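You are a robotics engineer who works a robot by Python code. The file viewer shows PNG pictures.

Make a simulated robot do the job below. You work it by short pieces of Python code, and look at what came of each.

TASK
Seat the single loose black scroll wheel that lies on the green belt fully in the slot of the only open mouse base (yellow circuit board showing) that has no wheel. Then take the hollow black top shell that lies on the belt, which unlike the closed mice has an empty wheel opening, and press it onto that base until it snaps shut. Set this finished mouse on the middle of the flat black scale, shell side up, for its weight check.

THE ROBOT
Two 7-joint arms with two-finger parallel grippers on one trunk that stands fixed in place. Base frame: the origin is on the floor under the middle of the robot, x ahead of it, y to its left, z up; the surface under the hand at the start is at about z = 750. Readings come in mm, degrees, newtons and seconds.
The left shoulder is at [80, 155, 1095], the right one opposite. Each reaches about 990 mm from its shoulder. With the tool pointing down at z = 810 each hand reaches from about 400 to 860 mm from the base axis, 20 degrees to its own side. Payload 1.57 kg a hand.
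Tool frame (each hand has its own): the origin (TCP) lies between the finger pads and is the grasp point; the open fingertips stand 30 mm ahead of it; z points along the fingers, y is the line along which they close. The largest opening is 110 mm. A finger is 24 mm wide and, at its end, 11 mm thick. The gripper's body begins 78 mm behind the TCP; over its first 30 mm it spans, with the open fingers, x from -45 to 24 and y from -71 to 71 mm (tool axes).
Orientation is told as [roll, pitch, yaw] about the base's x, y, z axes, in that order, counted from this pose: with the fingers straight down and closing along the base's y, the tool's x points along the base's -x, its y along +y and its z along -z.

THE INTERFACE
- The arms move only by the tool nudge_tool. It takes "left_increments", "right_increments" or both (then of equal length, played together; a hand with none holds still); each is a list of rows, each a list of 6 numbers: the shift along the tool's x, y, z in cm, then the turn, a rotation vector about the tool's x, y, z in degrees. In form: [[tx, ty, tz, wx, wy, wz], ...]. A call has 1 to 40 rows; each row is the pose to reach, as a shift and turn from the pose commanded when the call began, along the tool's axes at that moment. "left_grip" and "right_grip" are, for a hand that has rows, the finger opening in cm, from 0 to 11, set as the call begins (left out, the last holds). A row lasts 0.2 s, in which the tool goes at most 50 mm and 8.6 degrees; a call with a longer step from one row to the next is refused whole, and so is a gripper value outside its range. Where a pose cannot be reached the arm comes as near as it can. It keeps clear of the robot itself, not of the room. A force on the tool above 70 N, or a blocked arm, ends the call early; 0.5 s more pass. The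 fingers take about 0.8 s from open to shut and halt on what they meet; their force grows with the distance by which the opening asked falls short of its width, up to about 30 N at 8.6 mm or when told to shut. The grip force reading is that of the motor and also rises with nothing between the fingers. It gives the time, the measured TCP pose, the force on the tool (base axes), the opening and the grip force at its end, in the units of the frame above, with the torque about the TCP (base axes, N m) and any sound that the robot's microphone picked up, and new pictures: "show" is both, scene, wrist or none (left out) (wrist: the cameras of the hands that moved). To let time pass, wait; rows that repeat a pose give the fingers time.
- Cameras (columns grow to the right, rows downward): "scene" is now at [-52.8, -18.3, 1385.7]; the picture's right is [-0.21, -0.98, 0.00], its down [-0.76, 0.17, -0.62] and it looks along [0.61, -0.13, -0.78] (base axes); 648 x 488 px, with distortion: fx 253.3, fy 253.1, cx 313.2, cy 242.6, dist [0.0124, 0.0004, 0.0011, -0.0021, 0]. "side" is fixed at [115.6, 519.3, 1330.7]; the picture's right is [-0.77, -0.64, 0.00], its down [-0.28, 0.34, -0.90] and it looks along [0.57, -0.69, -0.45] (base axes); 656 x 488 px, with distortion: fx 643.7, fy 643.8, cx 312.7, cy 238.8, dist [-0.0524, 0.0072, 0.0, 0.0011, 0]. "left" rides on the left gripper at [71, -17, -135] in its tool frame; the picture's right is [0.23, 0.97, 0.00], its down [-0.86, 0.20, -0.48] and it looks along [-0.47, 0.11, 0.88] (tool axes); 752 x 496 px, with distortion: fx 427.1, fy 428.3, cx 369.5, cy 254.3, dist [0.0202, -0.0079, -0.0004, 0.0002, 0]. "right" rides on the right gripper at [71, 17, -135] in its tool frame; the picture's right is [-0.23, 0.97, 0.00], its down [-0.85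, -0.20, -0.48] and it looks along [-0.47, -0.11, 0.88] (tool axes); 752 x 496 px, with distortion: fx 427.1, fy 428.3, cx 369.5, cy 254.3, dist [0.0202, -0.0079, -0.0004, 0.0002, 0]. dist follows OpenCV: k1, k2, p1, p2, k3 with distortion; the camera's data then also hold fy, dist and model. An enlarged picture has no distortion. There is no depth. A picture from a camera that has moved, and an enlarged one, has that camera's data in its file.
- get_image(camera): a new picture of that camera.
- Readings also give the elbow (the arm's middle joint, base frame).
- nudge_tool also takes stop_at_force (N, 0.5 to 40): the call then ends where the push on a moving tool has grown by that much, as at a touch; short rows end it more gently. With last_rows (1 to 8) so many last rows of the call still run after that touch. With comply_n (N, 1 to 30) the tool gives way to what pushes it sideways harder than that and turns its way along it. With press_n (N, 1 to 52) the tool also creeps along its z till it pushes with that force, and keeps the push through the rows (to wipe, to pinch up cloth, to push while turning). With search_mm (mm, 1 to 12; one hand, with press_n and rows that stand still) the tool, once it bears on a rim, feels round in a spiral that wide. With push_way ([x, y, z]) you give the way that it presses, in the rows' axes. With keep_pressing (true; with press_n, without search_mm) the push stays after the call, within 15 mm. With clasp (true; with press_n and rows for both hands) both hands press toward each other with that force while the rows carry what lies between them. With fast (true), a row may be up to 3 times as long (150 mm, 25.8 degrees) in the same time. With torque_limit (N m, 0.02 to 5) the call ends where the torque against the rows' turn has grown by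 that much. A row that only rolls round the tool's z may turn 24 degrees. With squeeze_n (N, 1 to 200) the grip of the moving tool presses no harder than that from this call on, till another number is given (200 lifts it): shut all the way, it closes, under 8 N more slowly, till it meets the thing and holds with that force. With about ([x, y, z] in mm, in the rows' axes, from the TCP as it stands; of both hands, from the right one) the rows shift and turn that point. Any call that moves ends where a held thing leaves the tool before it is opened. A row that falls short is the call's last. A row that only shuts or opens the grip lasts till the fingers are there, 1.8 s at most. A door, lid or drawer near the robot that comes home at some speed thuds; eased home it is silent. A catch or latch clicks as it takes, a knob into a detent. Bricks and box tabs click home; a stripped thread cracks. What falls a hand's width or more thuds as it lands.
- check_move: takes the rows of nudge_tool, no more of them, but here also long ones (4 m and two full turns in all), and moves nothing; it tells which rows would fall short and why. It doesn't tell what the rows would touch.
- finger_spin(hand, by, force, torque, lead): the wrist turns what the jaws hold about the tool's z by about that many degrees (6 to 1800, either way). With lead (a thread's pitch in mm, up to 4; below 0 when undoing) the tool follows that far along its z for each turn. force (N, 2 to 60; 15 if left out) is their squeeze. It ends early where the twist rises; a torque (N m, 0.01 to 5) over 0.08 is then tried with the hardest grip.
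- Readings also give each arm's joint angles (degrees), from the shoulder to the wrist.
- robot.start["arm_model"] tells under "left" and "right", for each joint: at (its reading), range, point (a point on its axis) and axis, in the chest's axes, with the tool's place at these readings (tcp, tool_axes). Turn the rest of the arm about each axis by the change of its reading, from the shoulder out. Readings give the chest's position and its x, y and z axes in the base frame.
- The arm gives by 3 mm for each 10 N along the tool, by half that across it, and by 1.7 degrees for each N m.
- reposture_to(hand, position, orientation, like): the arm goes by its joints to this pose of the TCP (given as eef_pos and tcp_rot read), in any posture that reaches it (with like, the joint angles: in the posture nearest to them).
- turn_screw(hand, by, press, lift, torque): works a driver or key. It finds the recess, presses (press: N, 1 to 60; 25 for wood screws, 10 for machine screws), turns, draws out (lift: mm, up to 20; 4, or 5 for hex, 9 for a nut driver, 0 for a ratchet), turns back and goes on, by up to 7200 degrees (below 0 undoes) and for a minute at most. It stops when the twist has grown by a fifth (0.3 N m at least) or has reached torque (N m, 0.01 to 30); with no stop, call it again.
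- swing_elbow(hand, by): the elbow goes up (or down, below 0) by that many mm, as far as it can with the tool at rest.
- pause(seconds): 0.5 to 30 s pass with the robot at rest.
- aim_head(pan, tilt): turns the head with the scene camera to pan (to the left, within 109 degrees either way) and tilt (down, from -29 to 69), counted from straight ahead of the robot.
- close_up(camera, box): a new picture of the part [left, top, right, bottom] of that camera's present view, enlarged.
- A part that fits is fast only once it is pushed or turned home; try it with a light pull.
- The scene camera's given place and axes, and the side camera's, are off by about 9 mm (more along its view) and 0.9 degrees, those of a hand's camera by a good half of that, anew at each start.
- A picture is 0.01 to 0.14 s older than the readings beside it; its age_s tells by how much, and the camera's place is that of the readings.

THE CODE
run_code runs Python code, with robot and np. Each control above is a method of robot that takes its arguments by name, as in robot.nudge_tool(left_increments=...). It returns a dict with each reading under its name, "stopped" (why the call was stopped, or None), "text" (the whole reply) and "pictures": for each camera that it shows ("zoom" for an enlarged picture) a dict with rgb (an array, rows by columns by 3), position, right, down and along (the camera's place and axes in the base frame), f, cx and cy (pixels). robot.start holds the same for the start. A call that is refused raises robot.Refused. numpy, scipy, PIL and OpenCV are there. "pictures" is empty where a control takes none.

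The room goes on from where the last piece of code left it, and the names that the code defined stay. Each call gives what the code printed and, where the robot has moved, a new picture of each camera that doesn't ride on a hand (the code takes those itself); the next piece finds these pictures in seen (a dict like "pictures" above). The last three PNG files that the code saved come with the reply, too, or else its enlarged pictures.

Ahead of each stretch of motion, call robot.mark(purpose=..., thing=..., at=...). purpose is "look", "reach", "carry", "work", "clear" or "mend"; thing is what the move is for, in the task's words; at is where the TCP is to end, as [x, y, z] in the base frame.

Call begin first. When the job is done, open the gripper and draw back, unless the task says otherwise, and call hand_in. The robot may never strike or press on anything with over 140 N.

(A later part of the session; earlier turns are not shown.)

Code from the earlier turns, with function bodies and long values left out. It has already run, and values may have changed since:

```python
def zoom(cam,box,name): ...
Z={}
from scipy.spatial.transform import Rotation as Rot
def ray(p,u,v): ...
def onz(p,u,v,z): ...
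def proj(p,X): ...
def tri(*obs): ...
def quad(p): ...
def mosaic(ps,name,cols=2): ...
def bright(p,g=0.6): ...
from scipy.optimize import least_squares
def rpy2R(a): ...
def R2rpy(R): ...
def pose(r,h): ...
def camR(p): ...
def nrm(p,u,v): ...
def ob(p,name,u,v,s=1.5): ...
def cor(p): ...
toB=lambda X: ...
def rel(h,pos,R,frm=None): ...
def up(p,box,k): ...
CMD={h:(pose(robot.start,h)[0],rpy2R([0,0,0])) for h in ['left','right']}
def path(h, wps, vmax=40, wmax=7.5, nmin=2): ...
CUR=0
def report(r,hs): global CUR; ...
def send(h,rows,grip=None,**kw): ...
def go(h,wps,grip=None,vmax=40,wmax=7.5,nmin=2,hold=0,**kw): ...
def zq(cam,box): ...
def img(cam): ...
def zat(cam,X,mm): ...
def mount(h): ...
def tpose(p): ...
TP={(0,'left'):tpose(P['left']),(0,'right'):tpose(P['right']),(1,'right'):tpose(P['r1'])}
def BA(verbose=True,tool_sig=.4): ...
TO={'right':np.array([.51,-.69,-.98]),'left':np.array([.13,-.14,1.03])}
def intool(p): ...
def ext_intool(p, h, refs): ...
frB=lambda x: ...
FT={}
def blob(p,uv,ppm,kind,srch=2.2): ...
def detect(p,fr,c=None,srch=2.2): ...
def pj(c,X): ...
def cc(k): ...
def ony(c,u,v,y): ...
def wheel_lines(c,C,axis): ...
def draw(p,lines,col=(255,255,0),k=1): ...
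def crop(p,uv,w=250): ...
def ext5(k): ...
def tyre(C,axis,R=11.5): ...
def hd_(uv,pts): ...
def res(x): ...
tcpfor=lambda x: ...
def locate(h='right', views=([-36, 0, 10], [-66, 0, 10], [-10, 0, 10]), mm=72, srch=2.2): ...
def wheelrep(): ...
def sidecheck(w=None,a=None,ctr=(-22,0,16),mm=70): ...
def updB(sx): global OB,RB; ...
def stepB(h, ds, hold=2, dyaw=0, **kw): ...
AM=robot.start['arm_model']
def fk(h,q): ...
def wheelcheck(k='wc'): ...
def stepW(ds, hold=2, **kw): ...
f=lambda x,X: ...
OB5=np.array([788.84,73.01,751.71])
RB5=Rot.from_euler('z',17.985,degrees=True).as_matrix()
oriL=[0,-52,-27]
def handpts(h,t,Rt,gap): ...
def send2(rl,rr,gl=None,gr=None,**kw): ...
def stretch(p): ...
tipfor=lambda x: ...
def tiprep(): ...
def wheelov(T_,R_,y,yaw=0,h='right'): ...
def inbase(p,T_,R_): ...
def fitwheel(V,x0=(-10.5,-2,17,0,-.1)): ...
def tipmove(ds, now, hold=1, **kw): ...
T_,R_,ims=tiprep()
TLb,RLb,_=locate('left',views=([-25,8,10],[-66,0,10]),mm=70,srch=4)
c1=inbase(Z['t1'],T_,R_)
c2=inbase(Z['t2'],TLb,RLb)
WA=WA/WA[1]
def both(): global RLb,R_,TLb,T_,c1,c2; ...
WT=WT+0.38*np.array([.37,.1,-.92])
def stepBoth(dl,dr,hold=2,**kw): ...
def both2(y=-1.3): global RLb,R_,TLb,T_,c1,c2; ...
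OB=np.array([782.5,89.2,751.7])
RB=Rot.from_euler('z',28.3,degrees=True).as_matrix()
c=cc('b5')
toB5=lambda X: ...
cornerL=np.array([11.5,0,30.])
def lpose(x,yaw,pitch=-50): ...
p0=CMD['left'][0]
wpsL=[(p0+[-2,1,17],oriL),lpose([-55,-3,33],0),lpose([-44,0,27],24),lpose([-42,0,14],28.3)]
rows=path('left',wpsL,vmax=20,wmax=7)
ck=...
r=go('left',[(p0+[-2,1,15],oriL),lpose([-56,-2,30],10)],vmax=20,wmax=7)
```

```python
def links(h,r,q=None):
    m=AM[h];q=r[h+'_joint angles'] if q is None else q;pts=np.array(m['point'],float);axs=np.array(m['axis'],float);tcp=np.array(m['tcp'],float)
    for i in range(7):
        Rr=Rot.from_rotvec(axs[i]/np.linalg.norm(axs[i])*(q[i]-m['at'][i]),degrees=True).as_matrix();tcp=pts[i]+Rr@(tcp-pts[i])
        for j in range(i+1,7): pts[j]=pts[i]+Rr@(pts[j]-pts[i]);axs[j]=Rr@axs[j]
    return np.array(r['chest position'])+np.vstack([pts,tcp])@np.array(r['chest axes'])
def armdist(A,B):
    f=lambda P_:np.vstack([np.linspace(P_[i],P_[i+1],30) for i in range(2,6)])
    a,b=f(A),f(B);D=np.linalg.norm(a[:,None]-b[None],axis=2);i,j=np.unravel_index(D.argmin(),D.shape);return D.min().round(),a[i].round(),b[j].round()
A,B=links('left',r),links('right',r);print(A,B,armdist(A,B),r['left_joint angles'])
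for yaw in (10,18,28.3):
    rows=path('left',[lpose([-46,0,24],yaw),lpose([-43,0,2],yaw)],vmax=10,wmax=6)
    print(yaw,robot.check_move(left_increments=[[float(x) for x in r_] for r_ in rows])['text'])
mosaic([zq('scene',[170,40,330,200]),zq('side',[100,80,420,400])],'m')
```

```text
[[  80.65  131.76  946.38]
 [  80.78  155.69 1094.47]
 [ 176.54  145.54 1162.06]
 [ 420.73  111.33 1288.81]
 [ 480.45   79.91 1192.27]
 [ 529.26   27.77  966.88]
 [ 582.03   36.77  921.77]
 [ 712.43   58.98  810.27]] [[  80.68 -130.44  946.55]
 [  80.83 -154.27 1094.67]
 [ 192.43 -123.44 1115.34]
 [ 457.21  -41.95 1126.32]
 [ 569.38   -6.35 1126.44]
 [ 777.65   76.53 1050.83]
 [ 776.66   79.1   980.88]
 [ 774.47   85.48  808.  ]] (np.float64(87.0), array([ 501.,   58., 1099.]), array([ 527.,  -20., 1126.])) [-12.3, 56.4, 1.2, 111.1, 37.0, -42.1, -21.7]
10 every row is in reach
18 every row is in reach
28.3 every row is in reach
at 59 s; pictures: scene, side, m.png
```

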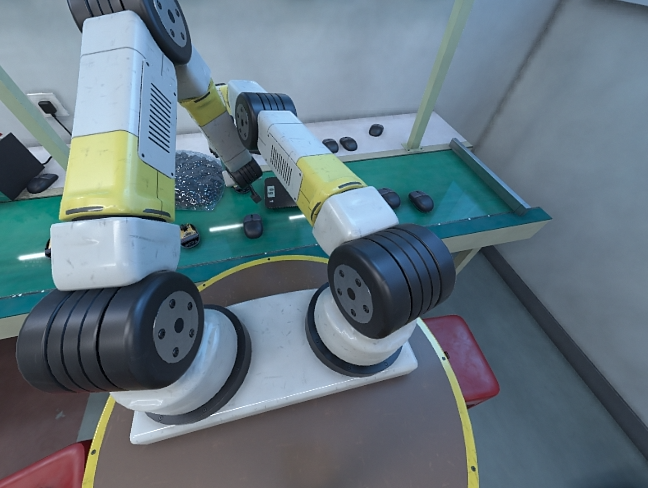

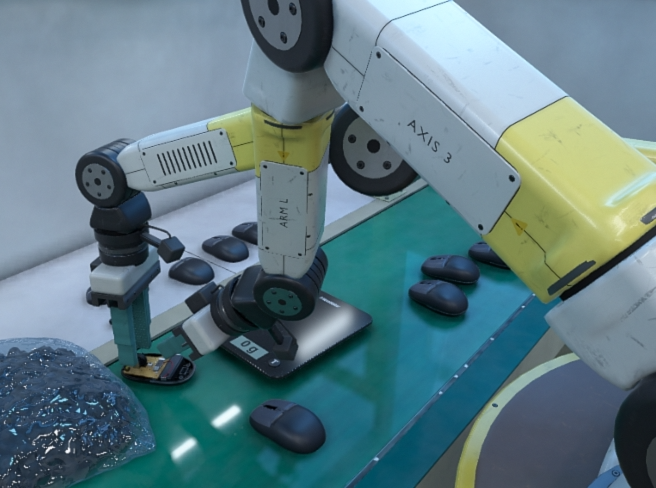

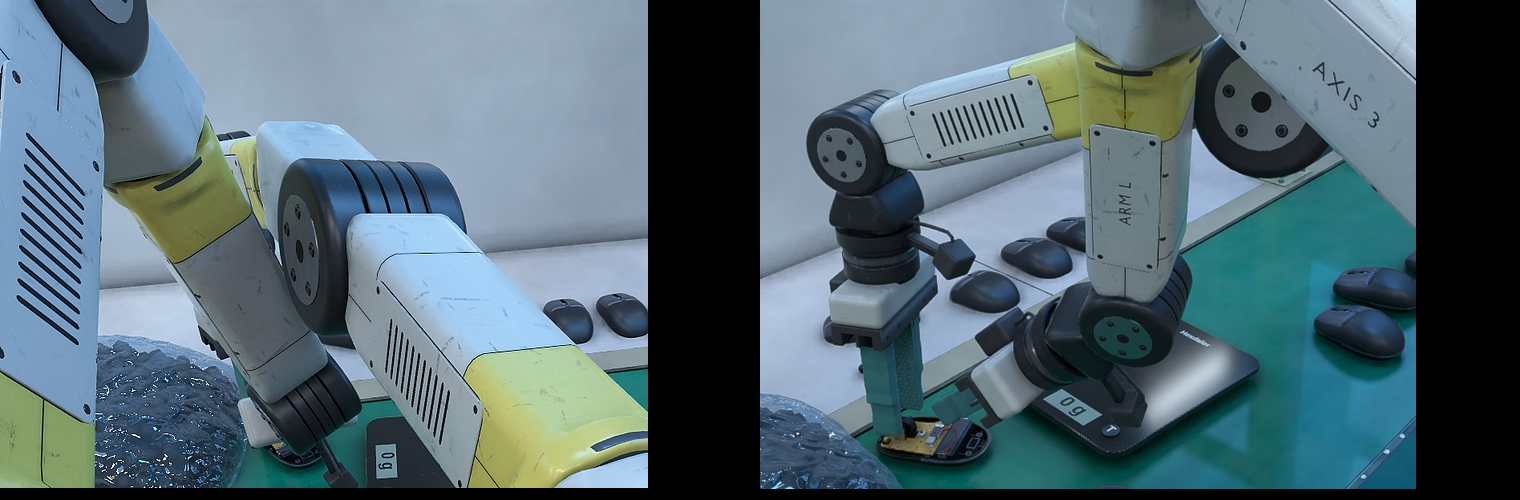

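```python
r=robot.swing_elbow(hand='left',by=-70);report(r,['left'])
A,B=links('left',r),links('right',r);print(r['left_elbow'],armdist(A,B),r['left_joint angles'])
rows=path('left',[lpose([-48,0,26],24),lpose([-43,0,13],28.3)],vmax=10,wmax=6)
ck=robot.check_move(left_increments=[[float(x) for x in r_] for r_ in rows]);print(ck['text'],len(rows))
if armdist(A,B)[0]>125 and 'every row' in ck['text']:
    r=send('left',rows,grip=7.4)
    A,B=links('left',r),links('right',r);print(r['left_elbow'],armdist(A,B),r['left_joint angles'])
    T_,R_,ims=tiprep();TLb,RLb,iml=locate('left',views=([-25,0,10],[-70,0,10]),mm=75,srch=4);print('left corner',RLb.T@(cornerL-TLb),'y axis',RLb.T@[0,1,0])
    mosaic([img('right'),img('left')]+iml,'m')
```

```text
30 left t 59.9 pos [716.4, 59.2, 807.5] rot [-0.1, -49.8, 10.1] F [-0.5, 0.1, -0.3] T [0.0, 0.01, -0.03] gap 0.1 grip 23.5 cmd [718.37  57.4  807.35] [ -0. -50.  10.]
[439.5, 250.8, 1220.9] (np.float64(138.0), array([ 517.,   85., 1034.]), array([ 550.,  -13., 1127.])) [15.0, 64.5, 35.6, 110.9, 38.9, -59.8, -50.4]
every row is in reach 5
31 left t 61.2 pos [726.2, 62.0, 790.1] rot [0.1, -49.6, 28.2] F [-0.5, -0.3, -0.8] T [0.02, 0.0, 0.03] gap 73.8 grip 0.1 cmd [730.53  60.41 790.35] [ -0.  -50.   28.3]
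  stopped: None ["left joints allow a turn about the tool's z of: [70.0, -270.0]"]
[460.5, 208.3, 1189.7] (np.float64(112.0), array([ 537.,   63., 1042.]), array([ 591.,    2., 1119.])) [9.2, 70.6, 36.5, 100.6, 52.4, -70.8, -46.7]
n 17 med 0.22 base world [781.99  89.5  751.79] [-0.03  0.04 28.14] camtcp [777.94  83.97 805.96]
fingertip centre in base [-6.68 -2.47 25.14]
n 11 med 0.29 base world [781.81  92.42 751.23] [ 0.01  0.05 28.  ] camtcp [727.07  62.27 792.71]
left corner [-46.32  -0.97  12.51] y axis [-0.  1.  0.]
at 61 s; pictures: scene, side, m.png
```

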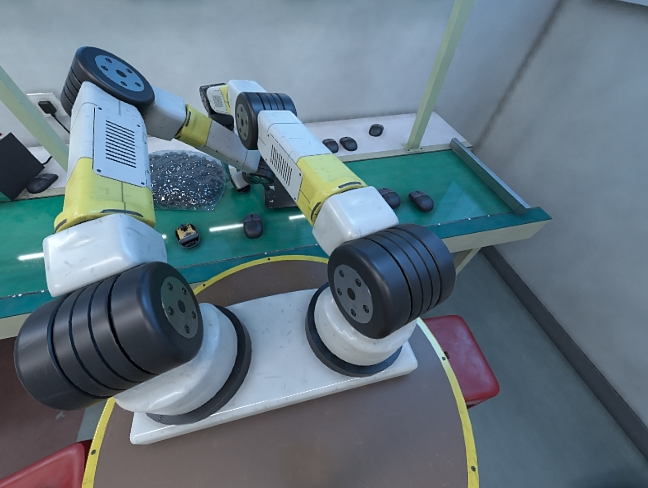

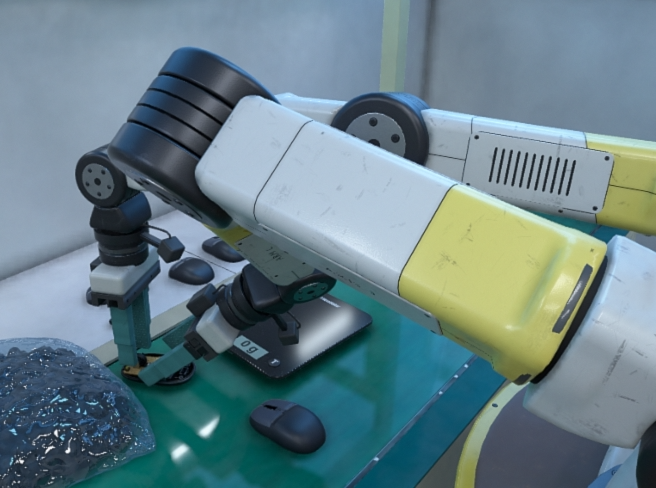

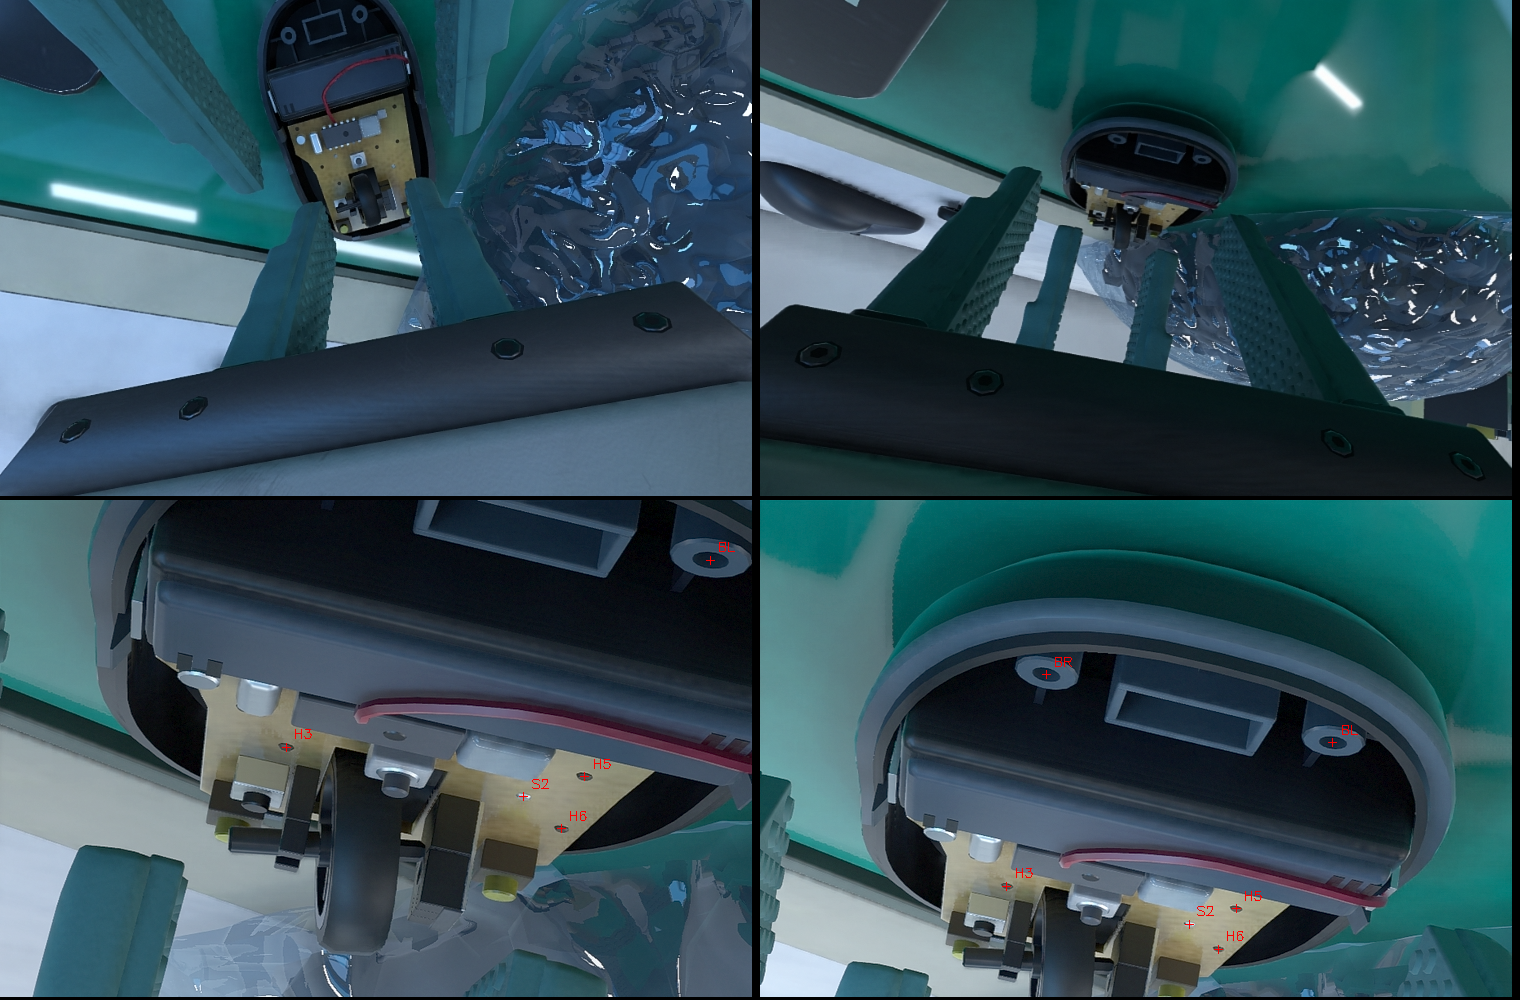

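```python
RB=Rot.from_euler('z',28.15,degrees=True).as_matrix()
def rowsR(ds,now):
    p0,Rr=CMD['right'];tp=np.array([0,0,30.]);c0=p0+Rr@tp;rows=[]
    for d in ds:
        Rn=Rot.from_rotvec(RB@np.array([d[3],0,d[4]]),degrees=True).as_matrix()@Rr
        rows.append(rel('right',c0+RB@(np.array(d[:3],float)-now)-Rn@tp,Rn))
    return rows
def rowsL(ds):
    pl,Rl=CMD['left'];return [rel('left',pl+RB@np.array(d,float),Rl) for d in ds]
now=R_.T@(np.array([0,0,30])-T_);goal=np.array([-8.5,-1.9,23.9]);fr=[.25,.6,.85,1,1]
r=send2(rowsL([[3*f,1*f,-10*f] for f in fr]),rowsR([[*(now+(goal-now)*f),-4*f,1.5*f] for f in fr],now),gr=2.0)
T_,R_,ims=tiprep();TLb,RLb,iml=locate('left',views=([-25,0,10],[-70,0,10]),mm=75,srch=4);print('left corner',RLb.T@(cornerL-TLb))
mosaic([img('right'),bright(zat('left',frB([-40,0,10]),110))],'m')
```

```text
32 left t 62.6 pos [731.4, 63.6, 780.9] rot [0.1, -49.7, 28.2] F [-0.3, -0.3, -0.7] T [0.02, 0.01, 0.02] gap 73.8 grip 0.0 cmd [732.7   62.71 780.35] [ -0.  -50.   28.3]
32 right t 62.6 pos [774.7, 85.9, 803.5] rot [-1.4, -0.2, 28.2] F [-0.4, 0.3, -0.4] T [-0.01, -0.05, 0.01] gap 21.6 grip 0.0 cmd [775.44  86.67 803.83] [-1.5  -0.17 28.11]
  stopped: None ["left joints allow a turn about the tool's z of: [60.0, -260.0]", "right joints allow a turn about the tool's z of: [180.0, -170.0]"]
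n 0 med 0.0 base world [782.5  89.2 751.7] [-0.    0.   28.15] camtcp [773.9   87.39 804.06]
fingertip centre in base [-8.91  1.18 23.35]
n 11 med 0.28 base world [782.31  91.98 750.87] [-0.04 -0.04 28.06] camtcp [731.5   64.13 783.07]
left corner [-41.71  -0.78   3.34]
at 63 s; pictures: scene, side, m.png
```

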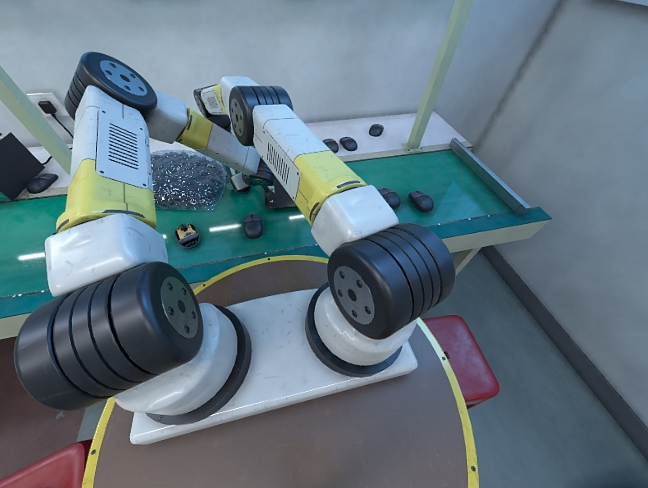

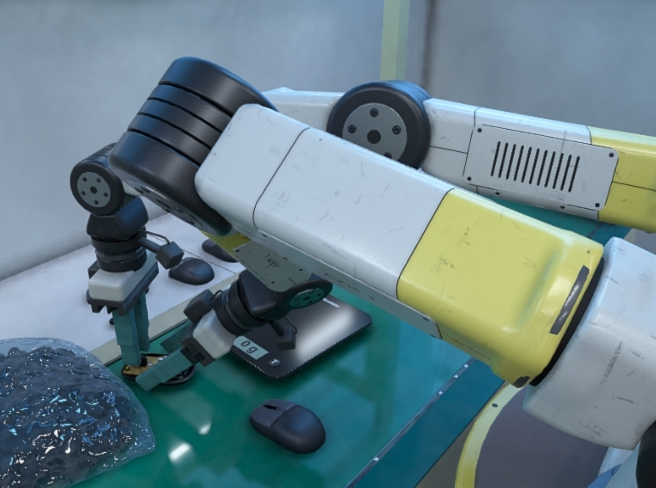

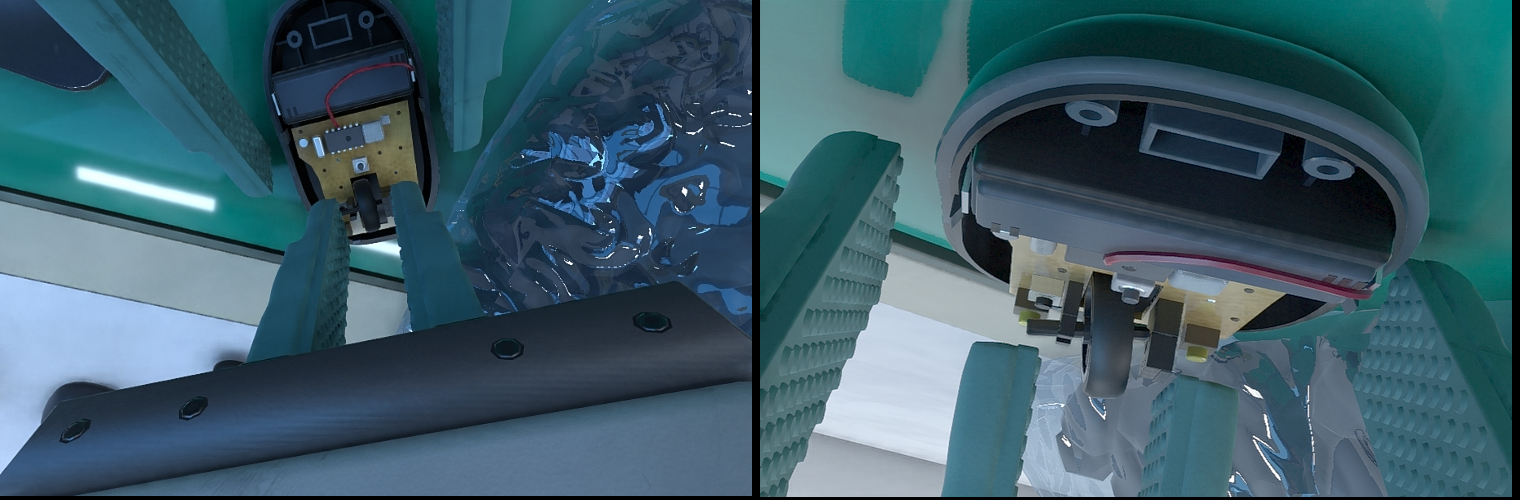

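```python
def locate(h='right',views=([-36,0,10],[-66,0,10],[-10,0,10]),mm=72,srch=2.2):
    ps=[zat(h,frB(v),mm) for v in views];t,Rt=tpose(ps[0]);TP[CUR,h]=(t,Rt)
    R_=Rt.T@RB;T0=Rt.T@(OB-t)-TO[h];cs=[intool(p) for p in ps];best=None;R0_=R_
    for off in [(0,0),(0,3),(0,-3),(3,0),(-3,0),(0,6),(0,-6),(3,3),(-3,3),(3,-3),(-3,-3)]:
        R_=R0_;T_=T0+R_@np.r_[off,0]
        for it in range(2):
            ds=[detect(p,lambda x:T_+R_@x,c,srch if it==0 else 1.2) for p,c in zip(ps,cs)]
            def res(x):
                Rn=R_@Rot.from_rotvec(x[3:],degrees=True).as_matrix();out=[]
                for (d,_),c in zip(ds,cs):
                    for n,uv in d.items(): out+=list((pj(c,T_+x[:3]+Rn@FT[n][0])[0]-uv)/.6)
                return np.r_[out,np.degrees((Rt@Rn)[2,:2])/.15]
            s=least_squares(res,np.zeros(6),loss='soft_l1');s=least_squares(res,s.x,loss='cauchy');e=res(s.x)
            T_=T_+s.x[:3];R_=R_@Rot.from_rotvec(s.x[3:],degrees=True).as_matrix()
        sc=(np.abs(e)<1.5).sum()//2-1
        if best is None or sc>best[0]: best=(sc,T_,R_,ds,e)
        if sc>=(13 if h=='right' else 9): break
    sc,T_,R_,ds,e=best
    print(h,'n',sc,'med',np.median(np.abs(e)).round(2),'base world',t+Rt@(T_+TO[h]),Rot.from_matrix(Rt@R_).as_euler('xyz',degrees=True),'camtcp',t)
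    return T_,R_,[d[1] for d in ds]
r=send('left',rowsL([[0,.3,-.6],[0,.5,-1],[0,.5,-1]]),grip=0,squeeze_n=29)
def look(y=None):
    global T_,R_,TLb,RLb,c1,c2
    T_,R_,ims=tiprep();TLb,RLb,_=locate('left',views=([-25,0,10],[-70,0,10]),mm=75,srch=3);print('left corner',RLb.T@(cornerL-TLb))
    Z['t1']=zat('right',frB([-10.5,-2,17.7]),48);Z['t2']=zat('left',frB([-10.5,0,17.7]),44)
    c1=inbase(Z['t1'],T_,R_);c2=inbase(Z['t2'],TLb,RLb)
    if y is None: mosaic([bright(Z['t1'],.5),bright(Z['t2'],.45)],'m');return
    if y=='held':
        w=R_.T@(WT-T_);a=R_.T@WA;print('wheel',w,'hex tip',w+7.4*a,'at fork',w+a*(-9.2-w[1]))
    else: w=np.array([-10.55,y,17.5]);a=np.array([0,1.,0])
    f=lambda c:[wheel_lines(c,w,a)[i] for i in (1,2,5,7)]
    mosaic([draw(Z['t1'],f(c1)),draw(Z['t2'],f(c2))],'m')
look()
```

```text
33 left t 64.0 pos [730.4, 62.8, 780.6] rot [-0.3, -49.8, 28.4] F [-0.4, 0.2, 0.5] T [0.0, 0.01, 0.0] gap 63.1 grip 29.8 cmd [732.46  63.15 779.35] [ -0.  -50.   28.3]
  stopped: None ["left joints allow a turn about the tool's z of: [60.0, -260.0]"]
right n 15 med 0.23 base world [780.7   91.08 751.56] [-0.22  0.01 28.24] camtcp [774.01  87.39 804.16]
fingertip centre in base [-8.12 -1.46 23.59]
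left n 9 med 0.45 base world [782.33  90.89 751.09] [-0.32  0.09 28.2 ] camtcp [731.3   63.88 782.14]
left corner [-41.62   0.06   2.03]
at 64 s; pictures: scene, side, m.png
```

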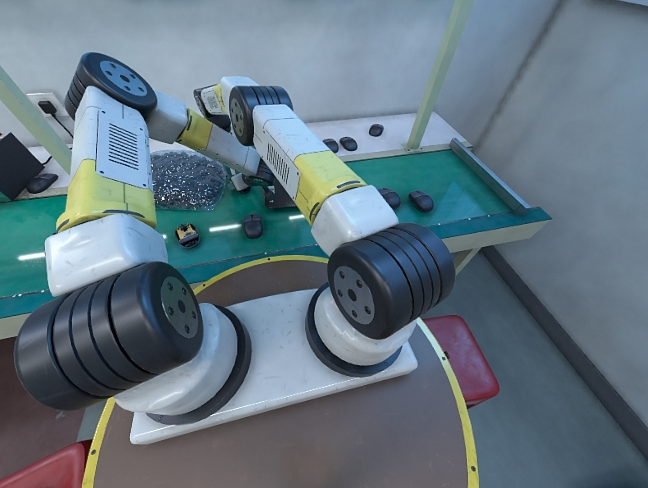

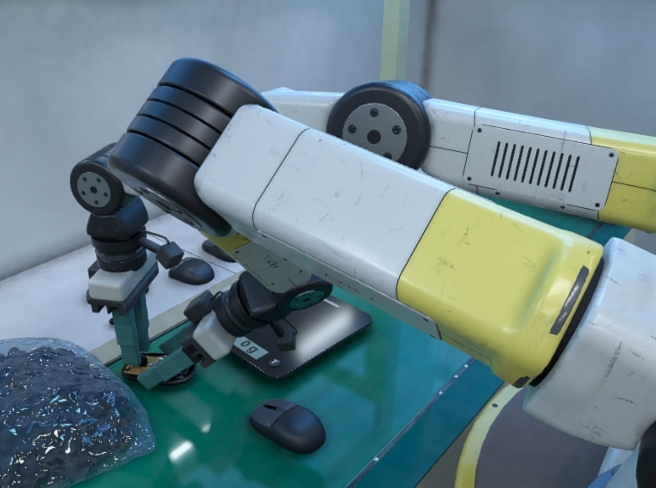

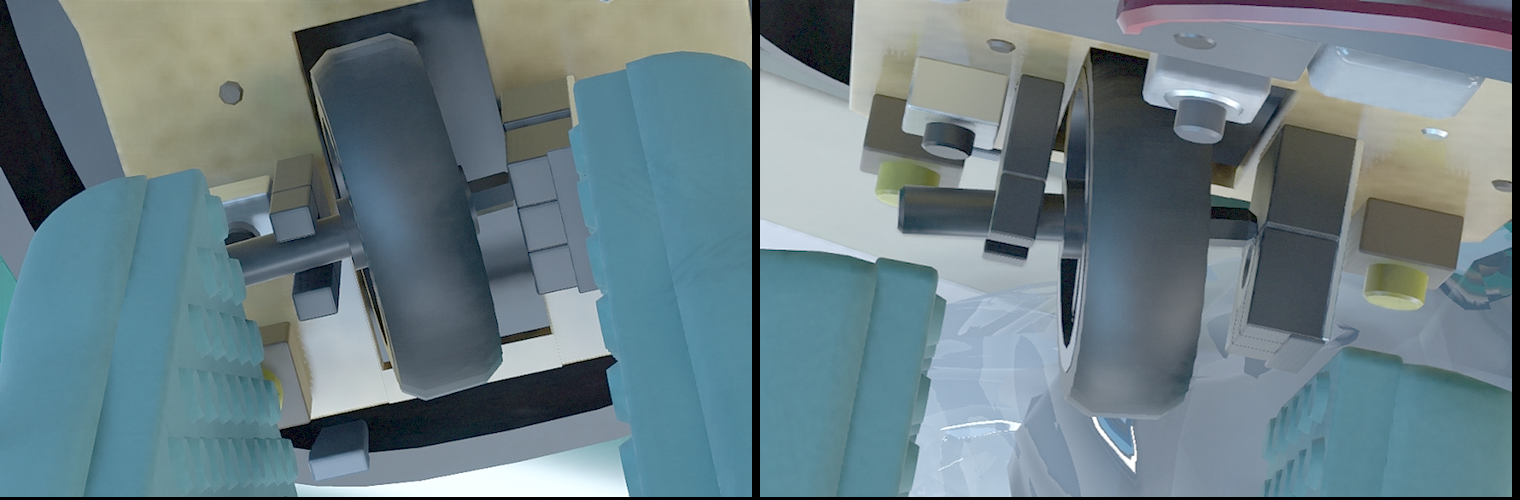

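```python
OB=np.array([781.6,90.5,751.6])
r=stepB('right',[[0,-.4,.3],[0,-.6,.3]],hold=1,grip=0,squeeze_n=29)
print('F in base',RB.T@np.array(r['right_ft_force']),RB.T@np.array(r['right_torque']),RB.T@np.array(r['left_ft_force']))
look()
```

```text
34 right t 65.4 pos [772.9, 85.0, 803.5] rot [-1.3, -0.1, 28.1] F [0.0, -0.2, 1.2] T [-0.01, -0.03, -0.01] gap 5.5 grip 30.4 cmd [775.72  86.14 804.13] [-1.5  -0.17 28.11]
  stopped: None ["right joints allow a turn about the tool's z of: [180.0, -170.0]"]
F in base [-0.09 -0.18  1.2 ] [-0.02 -0.02 -0.01] [-1.3 -0.1  1.1]
right n 17 med 0.26 base world [780.38  89.28 751.77] [-0.48  0.06 28.19] camtcp [773.76  85.61 805.1 ]
fingertip centre in base [-8.11 -1.65 24.31]
left n 9 med 0.36 base world [783.1   91.14 750.83] [-0.37 -0.01 28.19] camtcp [731.94  64.07 781.77]
left corner [-41.65   0.03   2.05]
at 65 s; pictures: scene, side, m.png
```

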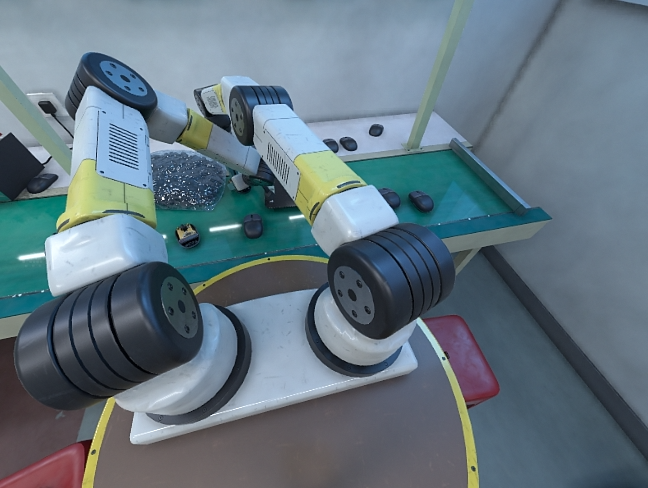

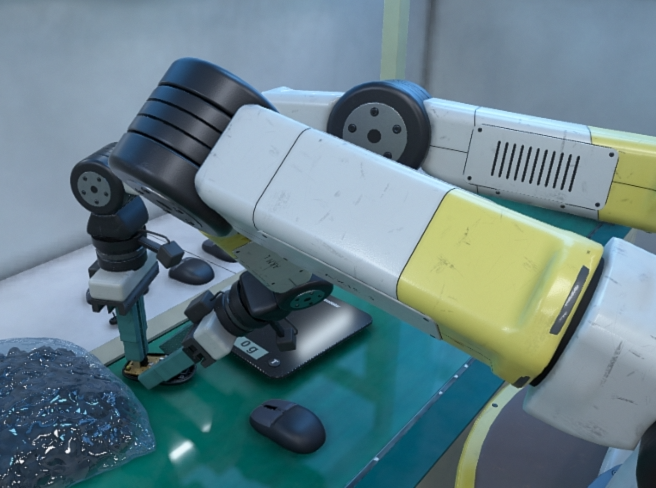

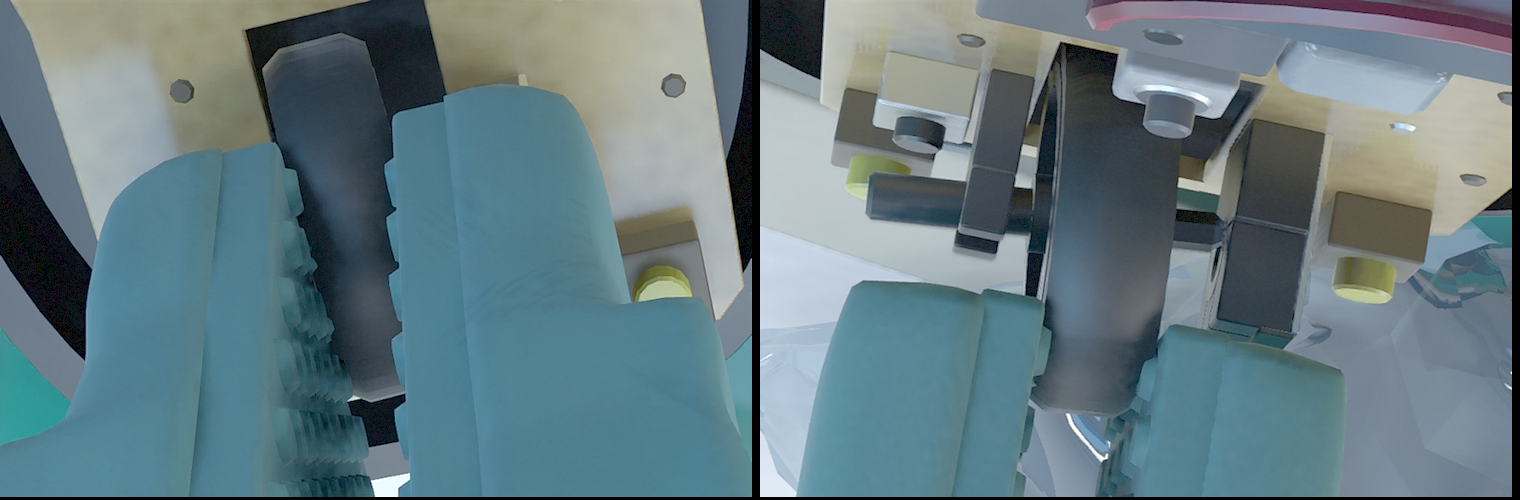

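```python
Cw,Aw=fitwheel([(c1,[(262,69),(278,47),(341,33),(364,43),(380,90),(268,110),(375,402),(356,393),(400,396)],None),
 (c2,[(419,160),(414,250),(403,320),(291,409),(350,415),(372,402),(271,270),(280,150)],(110,196))],(-10.8,-2,17,0,-.05))
print('hex px',pj(c2,Cw+7.4*Aw))
WT=T_+R_@Cw;WA=R_@Aw;WA=WA/WA[1];print(WT,np.degrees(WA))
d=np.array([-10.55,-2.6,17.6])-Cw+[0,0,.3];ro=-np.degrees(np.arctan(Aw[2]/Aw[1]));ya=np.clip(np.degrees(Aw[0]),-.8,.8);print(d,ro,ya)
if abs(ro)<8 and np.abs(d).max()<2:
    r=stepW([[d[0]*f,d[1]*f-k,d[2]*f,ro*f,ya*f] for f,k in [(.25,.3),(.5,.5),(.8,.4),(1,0)]],hold=1)
    print('F in base',RB.T@np.array(r['right_ft_force']),RB.T@np.array(r['right_torque']),RB.T@np.array(r['left_ft_force']))
    look('held')
```

```text
centre [-10.95  -2.31  16.87] yaw,tilt [-0.9  -6.13] hex tip [-11.07   5.04  16.08] long tip [-10.74 -15.69  18.31] 7.804701949548679
hex px [[463.47 230.62]]
[ 2.84 -0.56 37.44] [ 1.03 57.3   5.35]
[ 0.4  -0.29  1.03] 6.132758516412958 -0.8
35 right t 66.6 pos [776.6, 80.7, 804.4] rot [4.6, -0.1, 27.3] F [-0.7, 1.1, 0.3] T [0.0, -0.03, -0.01] gap 5.5 grip 30.1 cmd [778.11  82.51 805.11] [ 4.63 -0.12 27.29]
  stopped: None ["right joints allow a turn about the tool's z of: [190.0, -170.0]"]
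F in base [-0.1  1.3  0.3] [-0.01 -0.03 -0.01] [ 0.92 -0.61  0.1 ]
right n 19 med 0.26 base world [781.87  88.78 751.99] [-0.66  0.04 28.17] camtcp [777.97  80.76 805.97]
fingertip centre in base [-7.66 -3.93 24.95]
left n 9 med 0.27 base world [783.22  91.15 750.87] [-0.43 -0.02 28.17] camtcp [732.11  64.21 781.75]
left corner [-41.53   0.07   2.02]
wheel [-10.48  -3.78  17.47] hex tip [-10.49   3.65  17.45] at fork [-10.47  -9.22  17.49]
at 67 s; pictures: scene, side, m.png
```

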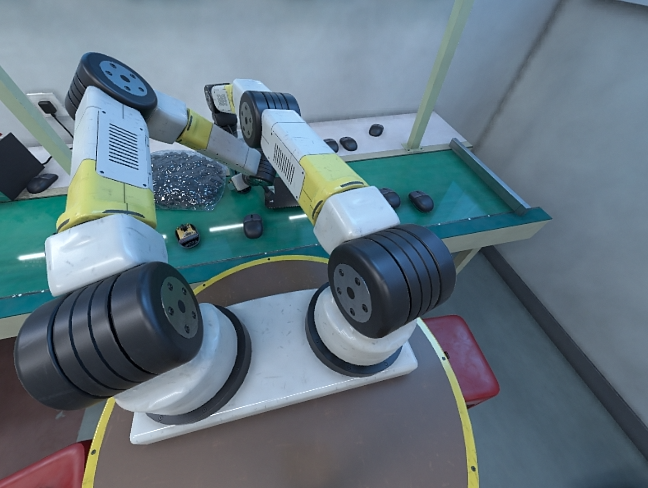

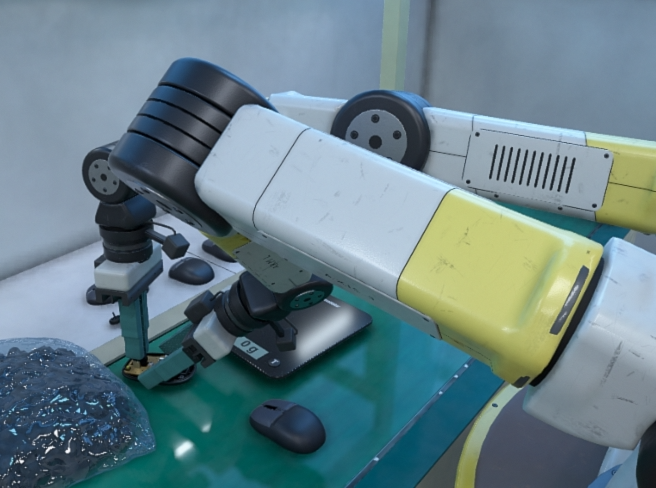

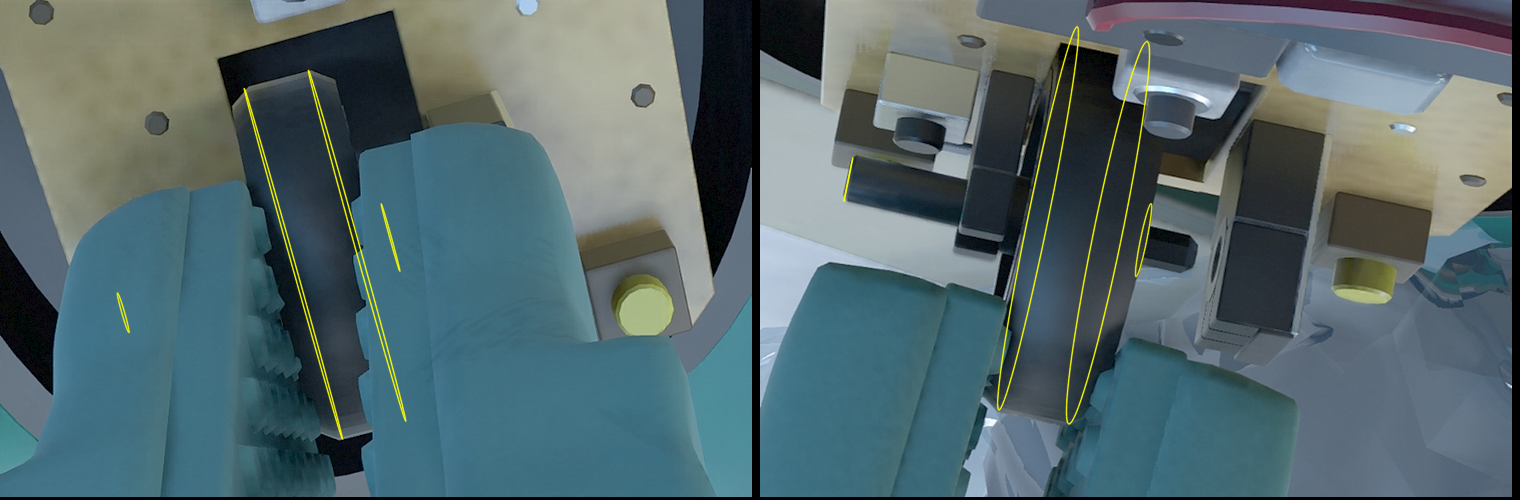

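```python
robot.mark(purpose='work',thing='push the scroll wheel home in the slot, base held by its sides',at=(CMD['right'][0]+RB@np.array([0,4,0])).tolist())
r=stepBoth([[0,0,0],[0,0,0],[0,0,0],[0,-.3,0],[0,-1,0],[0,-1.8,0]],[[0,1,0,0,0],[0,2,0,0,0],[0,3,0,0,0],[0,3.8,0,.1,0],[0,4.6,0,.2,.1],[0,5.3,0,.3,.2]])
look('held')
```

```text
36 left t 68.3 pos [731.2, 63.1, 780.6] rot [0.2, -49.7, 28.6] F [-3.5, 4.2, 0.5] T [0.1, 0.08, 0.24] gap 63.1 grip 29.8 cmd [733.31  61.56 779.35] [ -0.  -50.   28.3]
36 right t 68.3 pos [775.5, 85.6, 803.8] rot [4.6, -0.1, 27.3] F [3.2, -3.8, 0.7] T [-0.14, -0.12, -0.02] gap 5.4 grip 30.0 cmd [775.71  87.02 805.09] [ 4.93 -0.12 27.49]
  stopped: None ["left joints allow a turn about the tool's z of: [90.0, -260.0]", "right joints allow a turn about the tool's z of: [190.0, -170.0]"]
F in base [ 1.03 -4.86  0.7 ] [-0.18 -0.04 -0.02] [-1.1   5.35  0.5 ]
right n 19 med 0.23 base world [781.28  91.53 752.5 ] [-0.09  0.08 28.64] camtcp [776.19  85.43 806.5 ]
fingertip centre in base [-7.85 -1.31 25.  ]
left n 9 med 0.2 base world [781.05  91.63 750.3 ] [ 0.    0.15 28.7 ] camtcp [730.51  64.15 781.29]
left corner [-41.36   0.08   1.96]
wheel [-10.68  -1.2   17.53] hex tip [-10.62   6.23  17.44] at fork [-10.74  -9.24  17.62]
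at 68 s; pictures: scene, side, m.png
```

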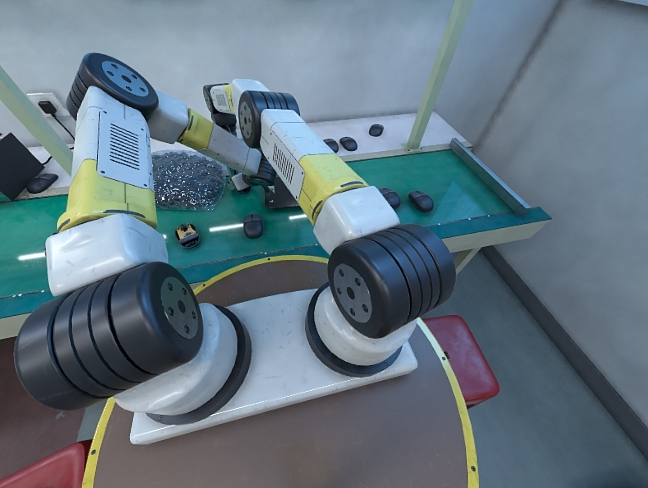

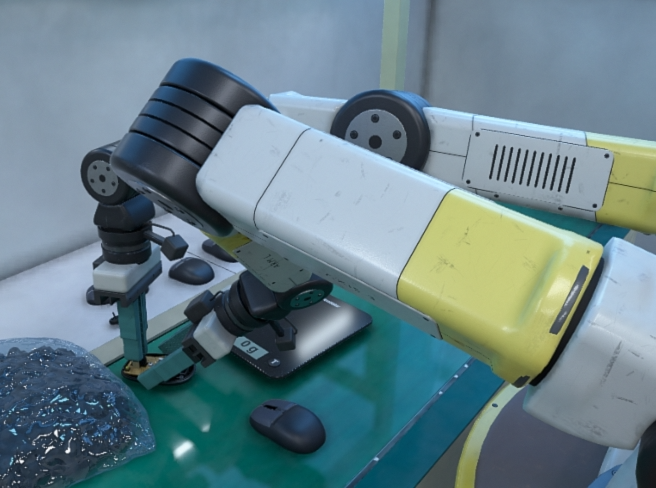

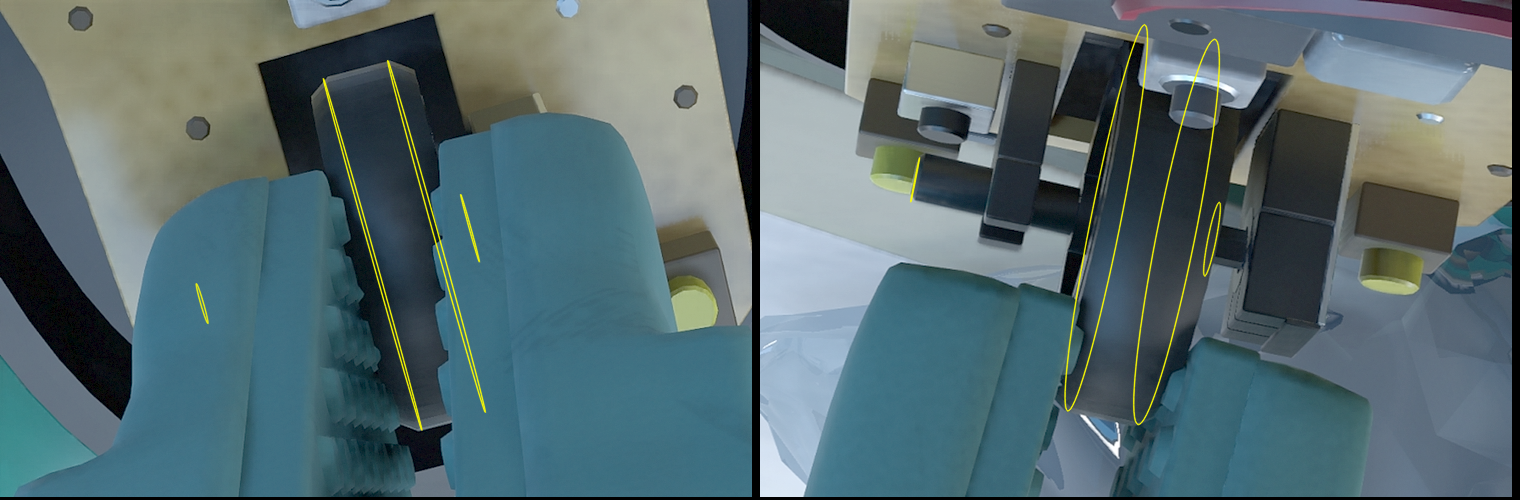

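```python
fr=[.2,.4,.6,.8,1]
r=stepBoth([[0,-4*f,0] for f in fr],[[.4*f,4.2*f,.3*f,2.0*f,1.2*f] for f in fr])
look('held')
```

```text
37 left t 69.9 pos [731.5, 64.0, 780.3] rot [0.7, -49.8, 29.2] F [-7.3, 10.2, 0.9] T [0.15, 0.11, 0.62] gap 63.1 grip 29.6 cmd [735.2   58.04 779.35] [ -0.  -50.   28.3]
37 right t 69.9 pos [775.0, 84.4, 805.3] rot [5.6, -0.1, 28.5] F [7.7, -10.6, -0.3] T [-0.4, -0.29, 0.04] gap 5.5 grip 29.2 cmd [774.73  89.85 805.28] [ 6.93 -0.12 28.68]
  stopped: None ["left joints allow a turn about the tool's z of: [80.0, -260.0]", "right joints allow a turn about the tool's z of: [190.0, -170.0]"]
F in base [  1.79 -12.98  -0.3 ] [-0.49 -0.07  0.04] [-1.62 12.44  0.9 ]
right n 19 med 0.17 base world [780.86  91.31 751.21] [-0.02  0.06 29.58] camtcp [775.93  85.09 805.26]
fingertip centre in base [-7.83 -0.78 25.09]
left n 10 med 0.39 base world [783.19  91.41 751.52] [ 0.13  0.07 29.58] camtcp [733.13  63.05 782.41]
left corner [-41.34   0.07   1.93]
wheel [-10.66  -0.55  17.63] hex tip [-10.64   6.89  17.68] at fork [-10.67  -9.24  17.57]
at 70 s; pictures: scene, side, m.png
```

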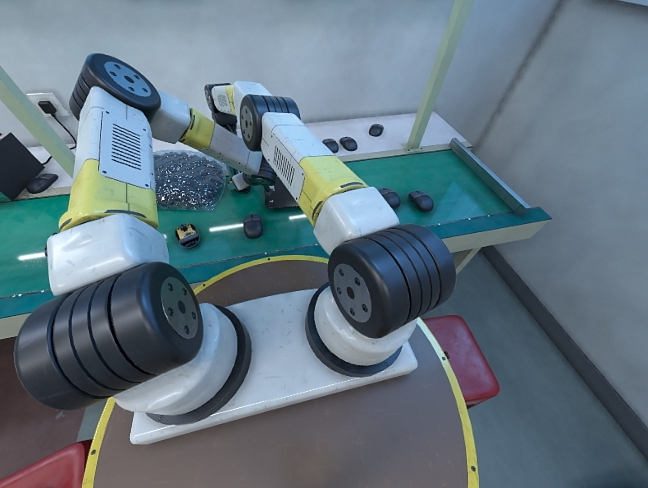

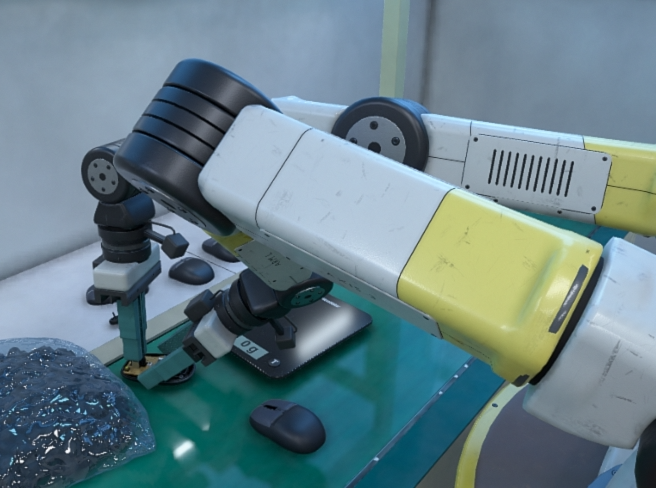

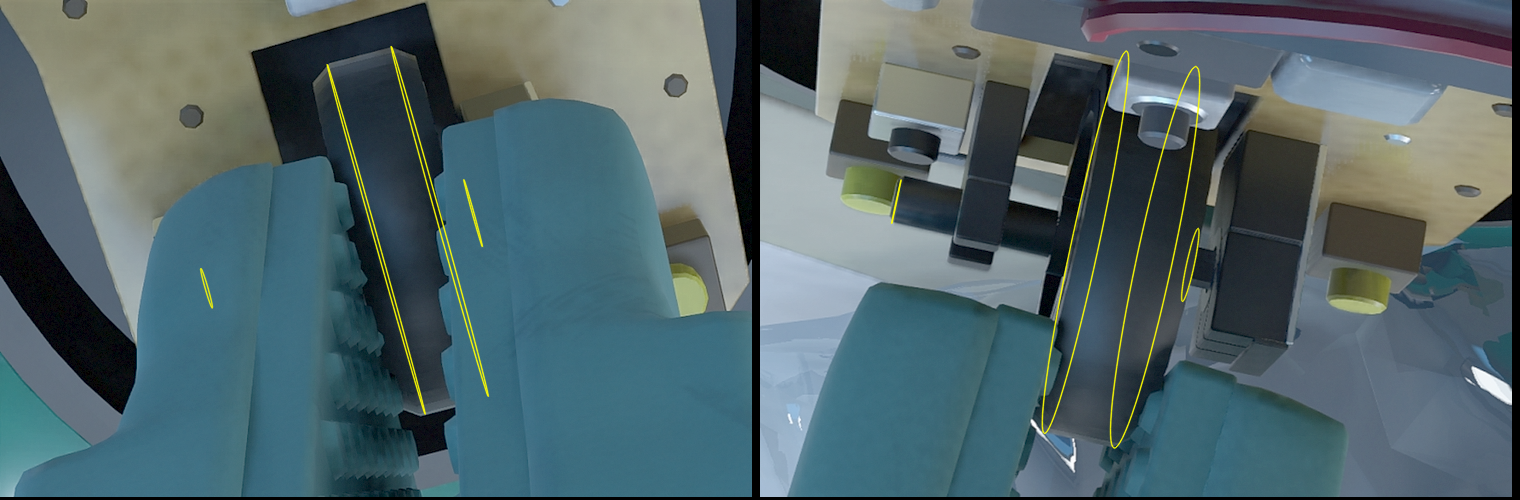

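```python
RB=Rot.from_euler('z',29.5,degrees=True).as_matrix()
r=stepBoth([[0,-4.2*f,0] for f in fr],[[.6*f,4.2*f,0,1.5*f,1.0*f] for f in fr])
look('held')
```

```text
38 left t 71.7 pos [733.5, 59.6, 780.1] rot [0.3, -49.9, 28.9] F [0.3, -0.5, 0.9] T [0.05, -0.06, 0.03] gap 63.1 grip 30.2 cmd [733.5  59.6 780.1] [  0.3 -49.9  28.9]
38 right t 71.7 pos [777.4, 89.3, 810.9] rot [7.3, 0.0, 29.7] F [0.8, 0.3, -0.2] T [0.03, -0.04, 0.01] gap 0.0 grip 20.8 cmd [777.4  89.3 810.9] [ 7.3  0.  29.7]
  stopped: stopped in row 5 (right hand): the held thing left the tool; the commanded pose is now the measured one ["left joints allow a turn about the tool's z of: [70.0, -260.0]", "right joints allow a turn about the tool's z of: [190.0, -160.0]", 'stopped in row 5 (right hand): the held thing left the tool; the commanded pose is now the measured one']
F in base [ 0.84 -0.13 -0.2 ] [ 0.01 -0.05  0.01] [ 0.01 -0.58  0.9 ]
right n 19 med 0.26 base world [782.5   86.89 751.38] [-0.06  0.07 29.37] camtcp [776.36  89.36 811.46]
fingertip centre in base [-4.75  8.13 31.21]
left n 11 med 0.35 base world [784.1   89.15 751.  ] [-0.04  0.1  29.22] camtcp [733.64  61.14 781.92]
left corner [-41.38   0.09   2.01]
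wheel [-7.6   8.51 23.76] hex tip [-7.77 15.94 24.02] at fork [-7.18 -9.26 23.13]
at 72 s; pictures: scene, side, m.png
```

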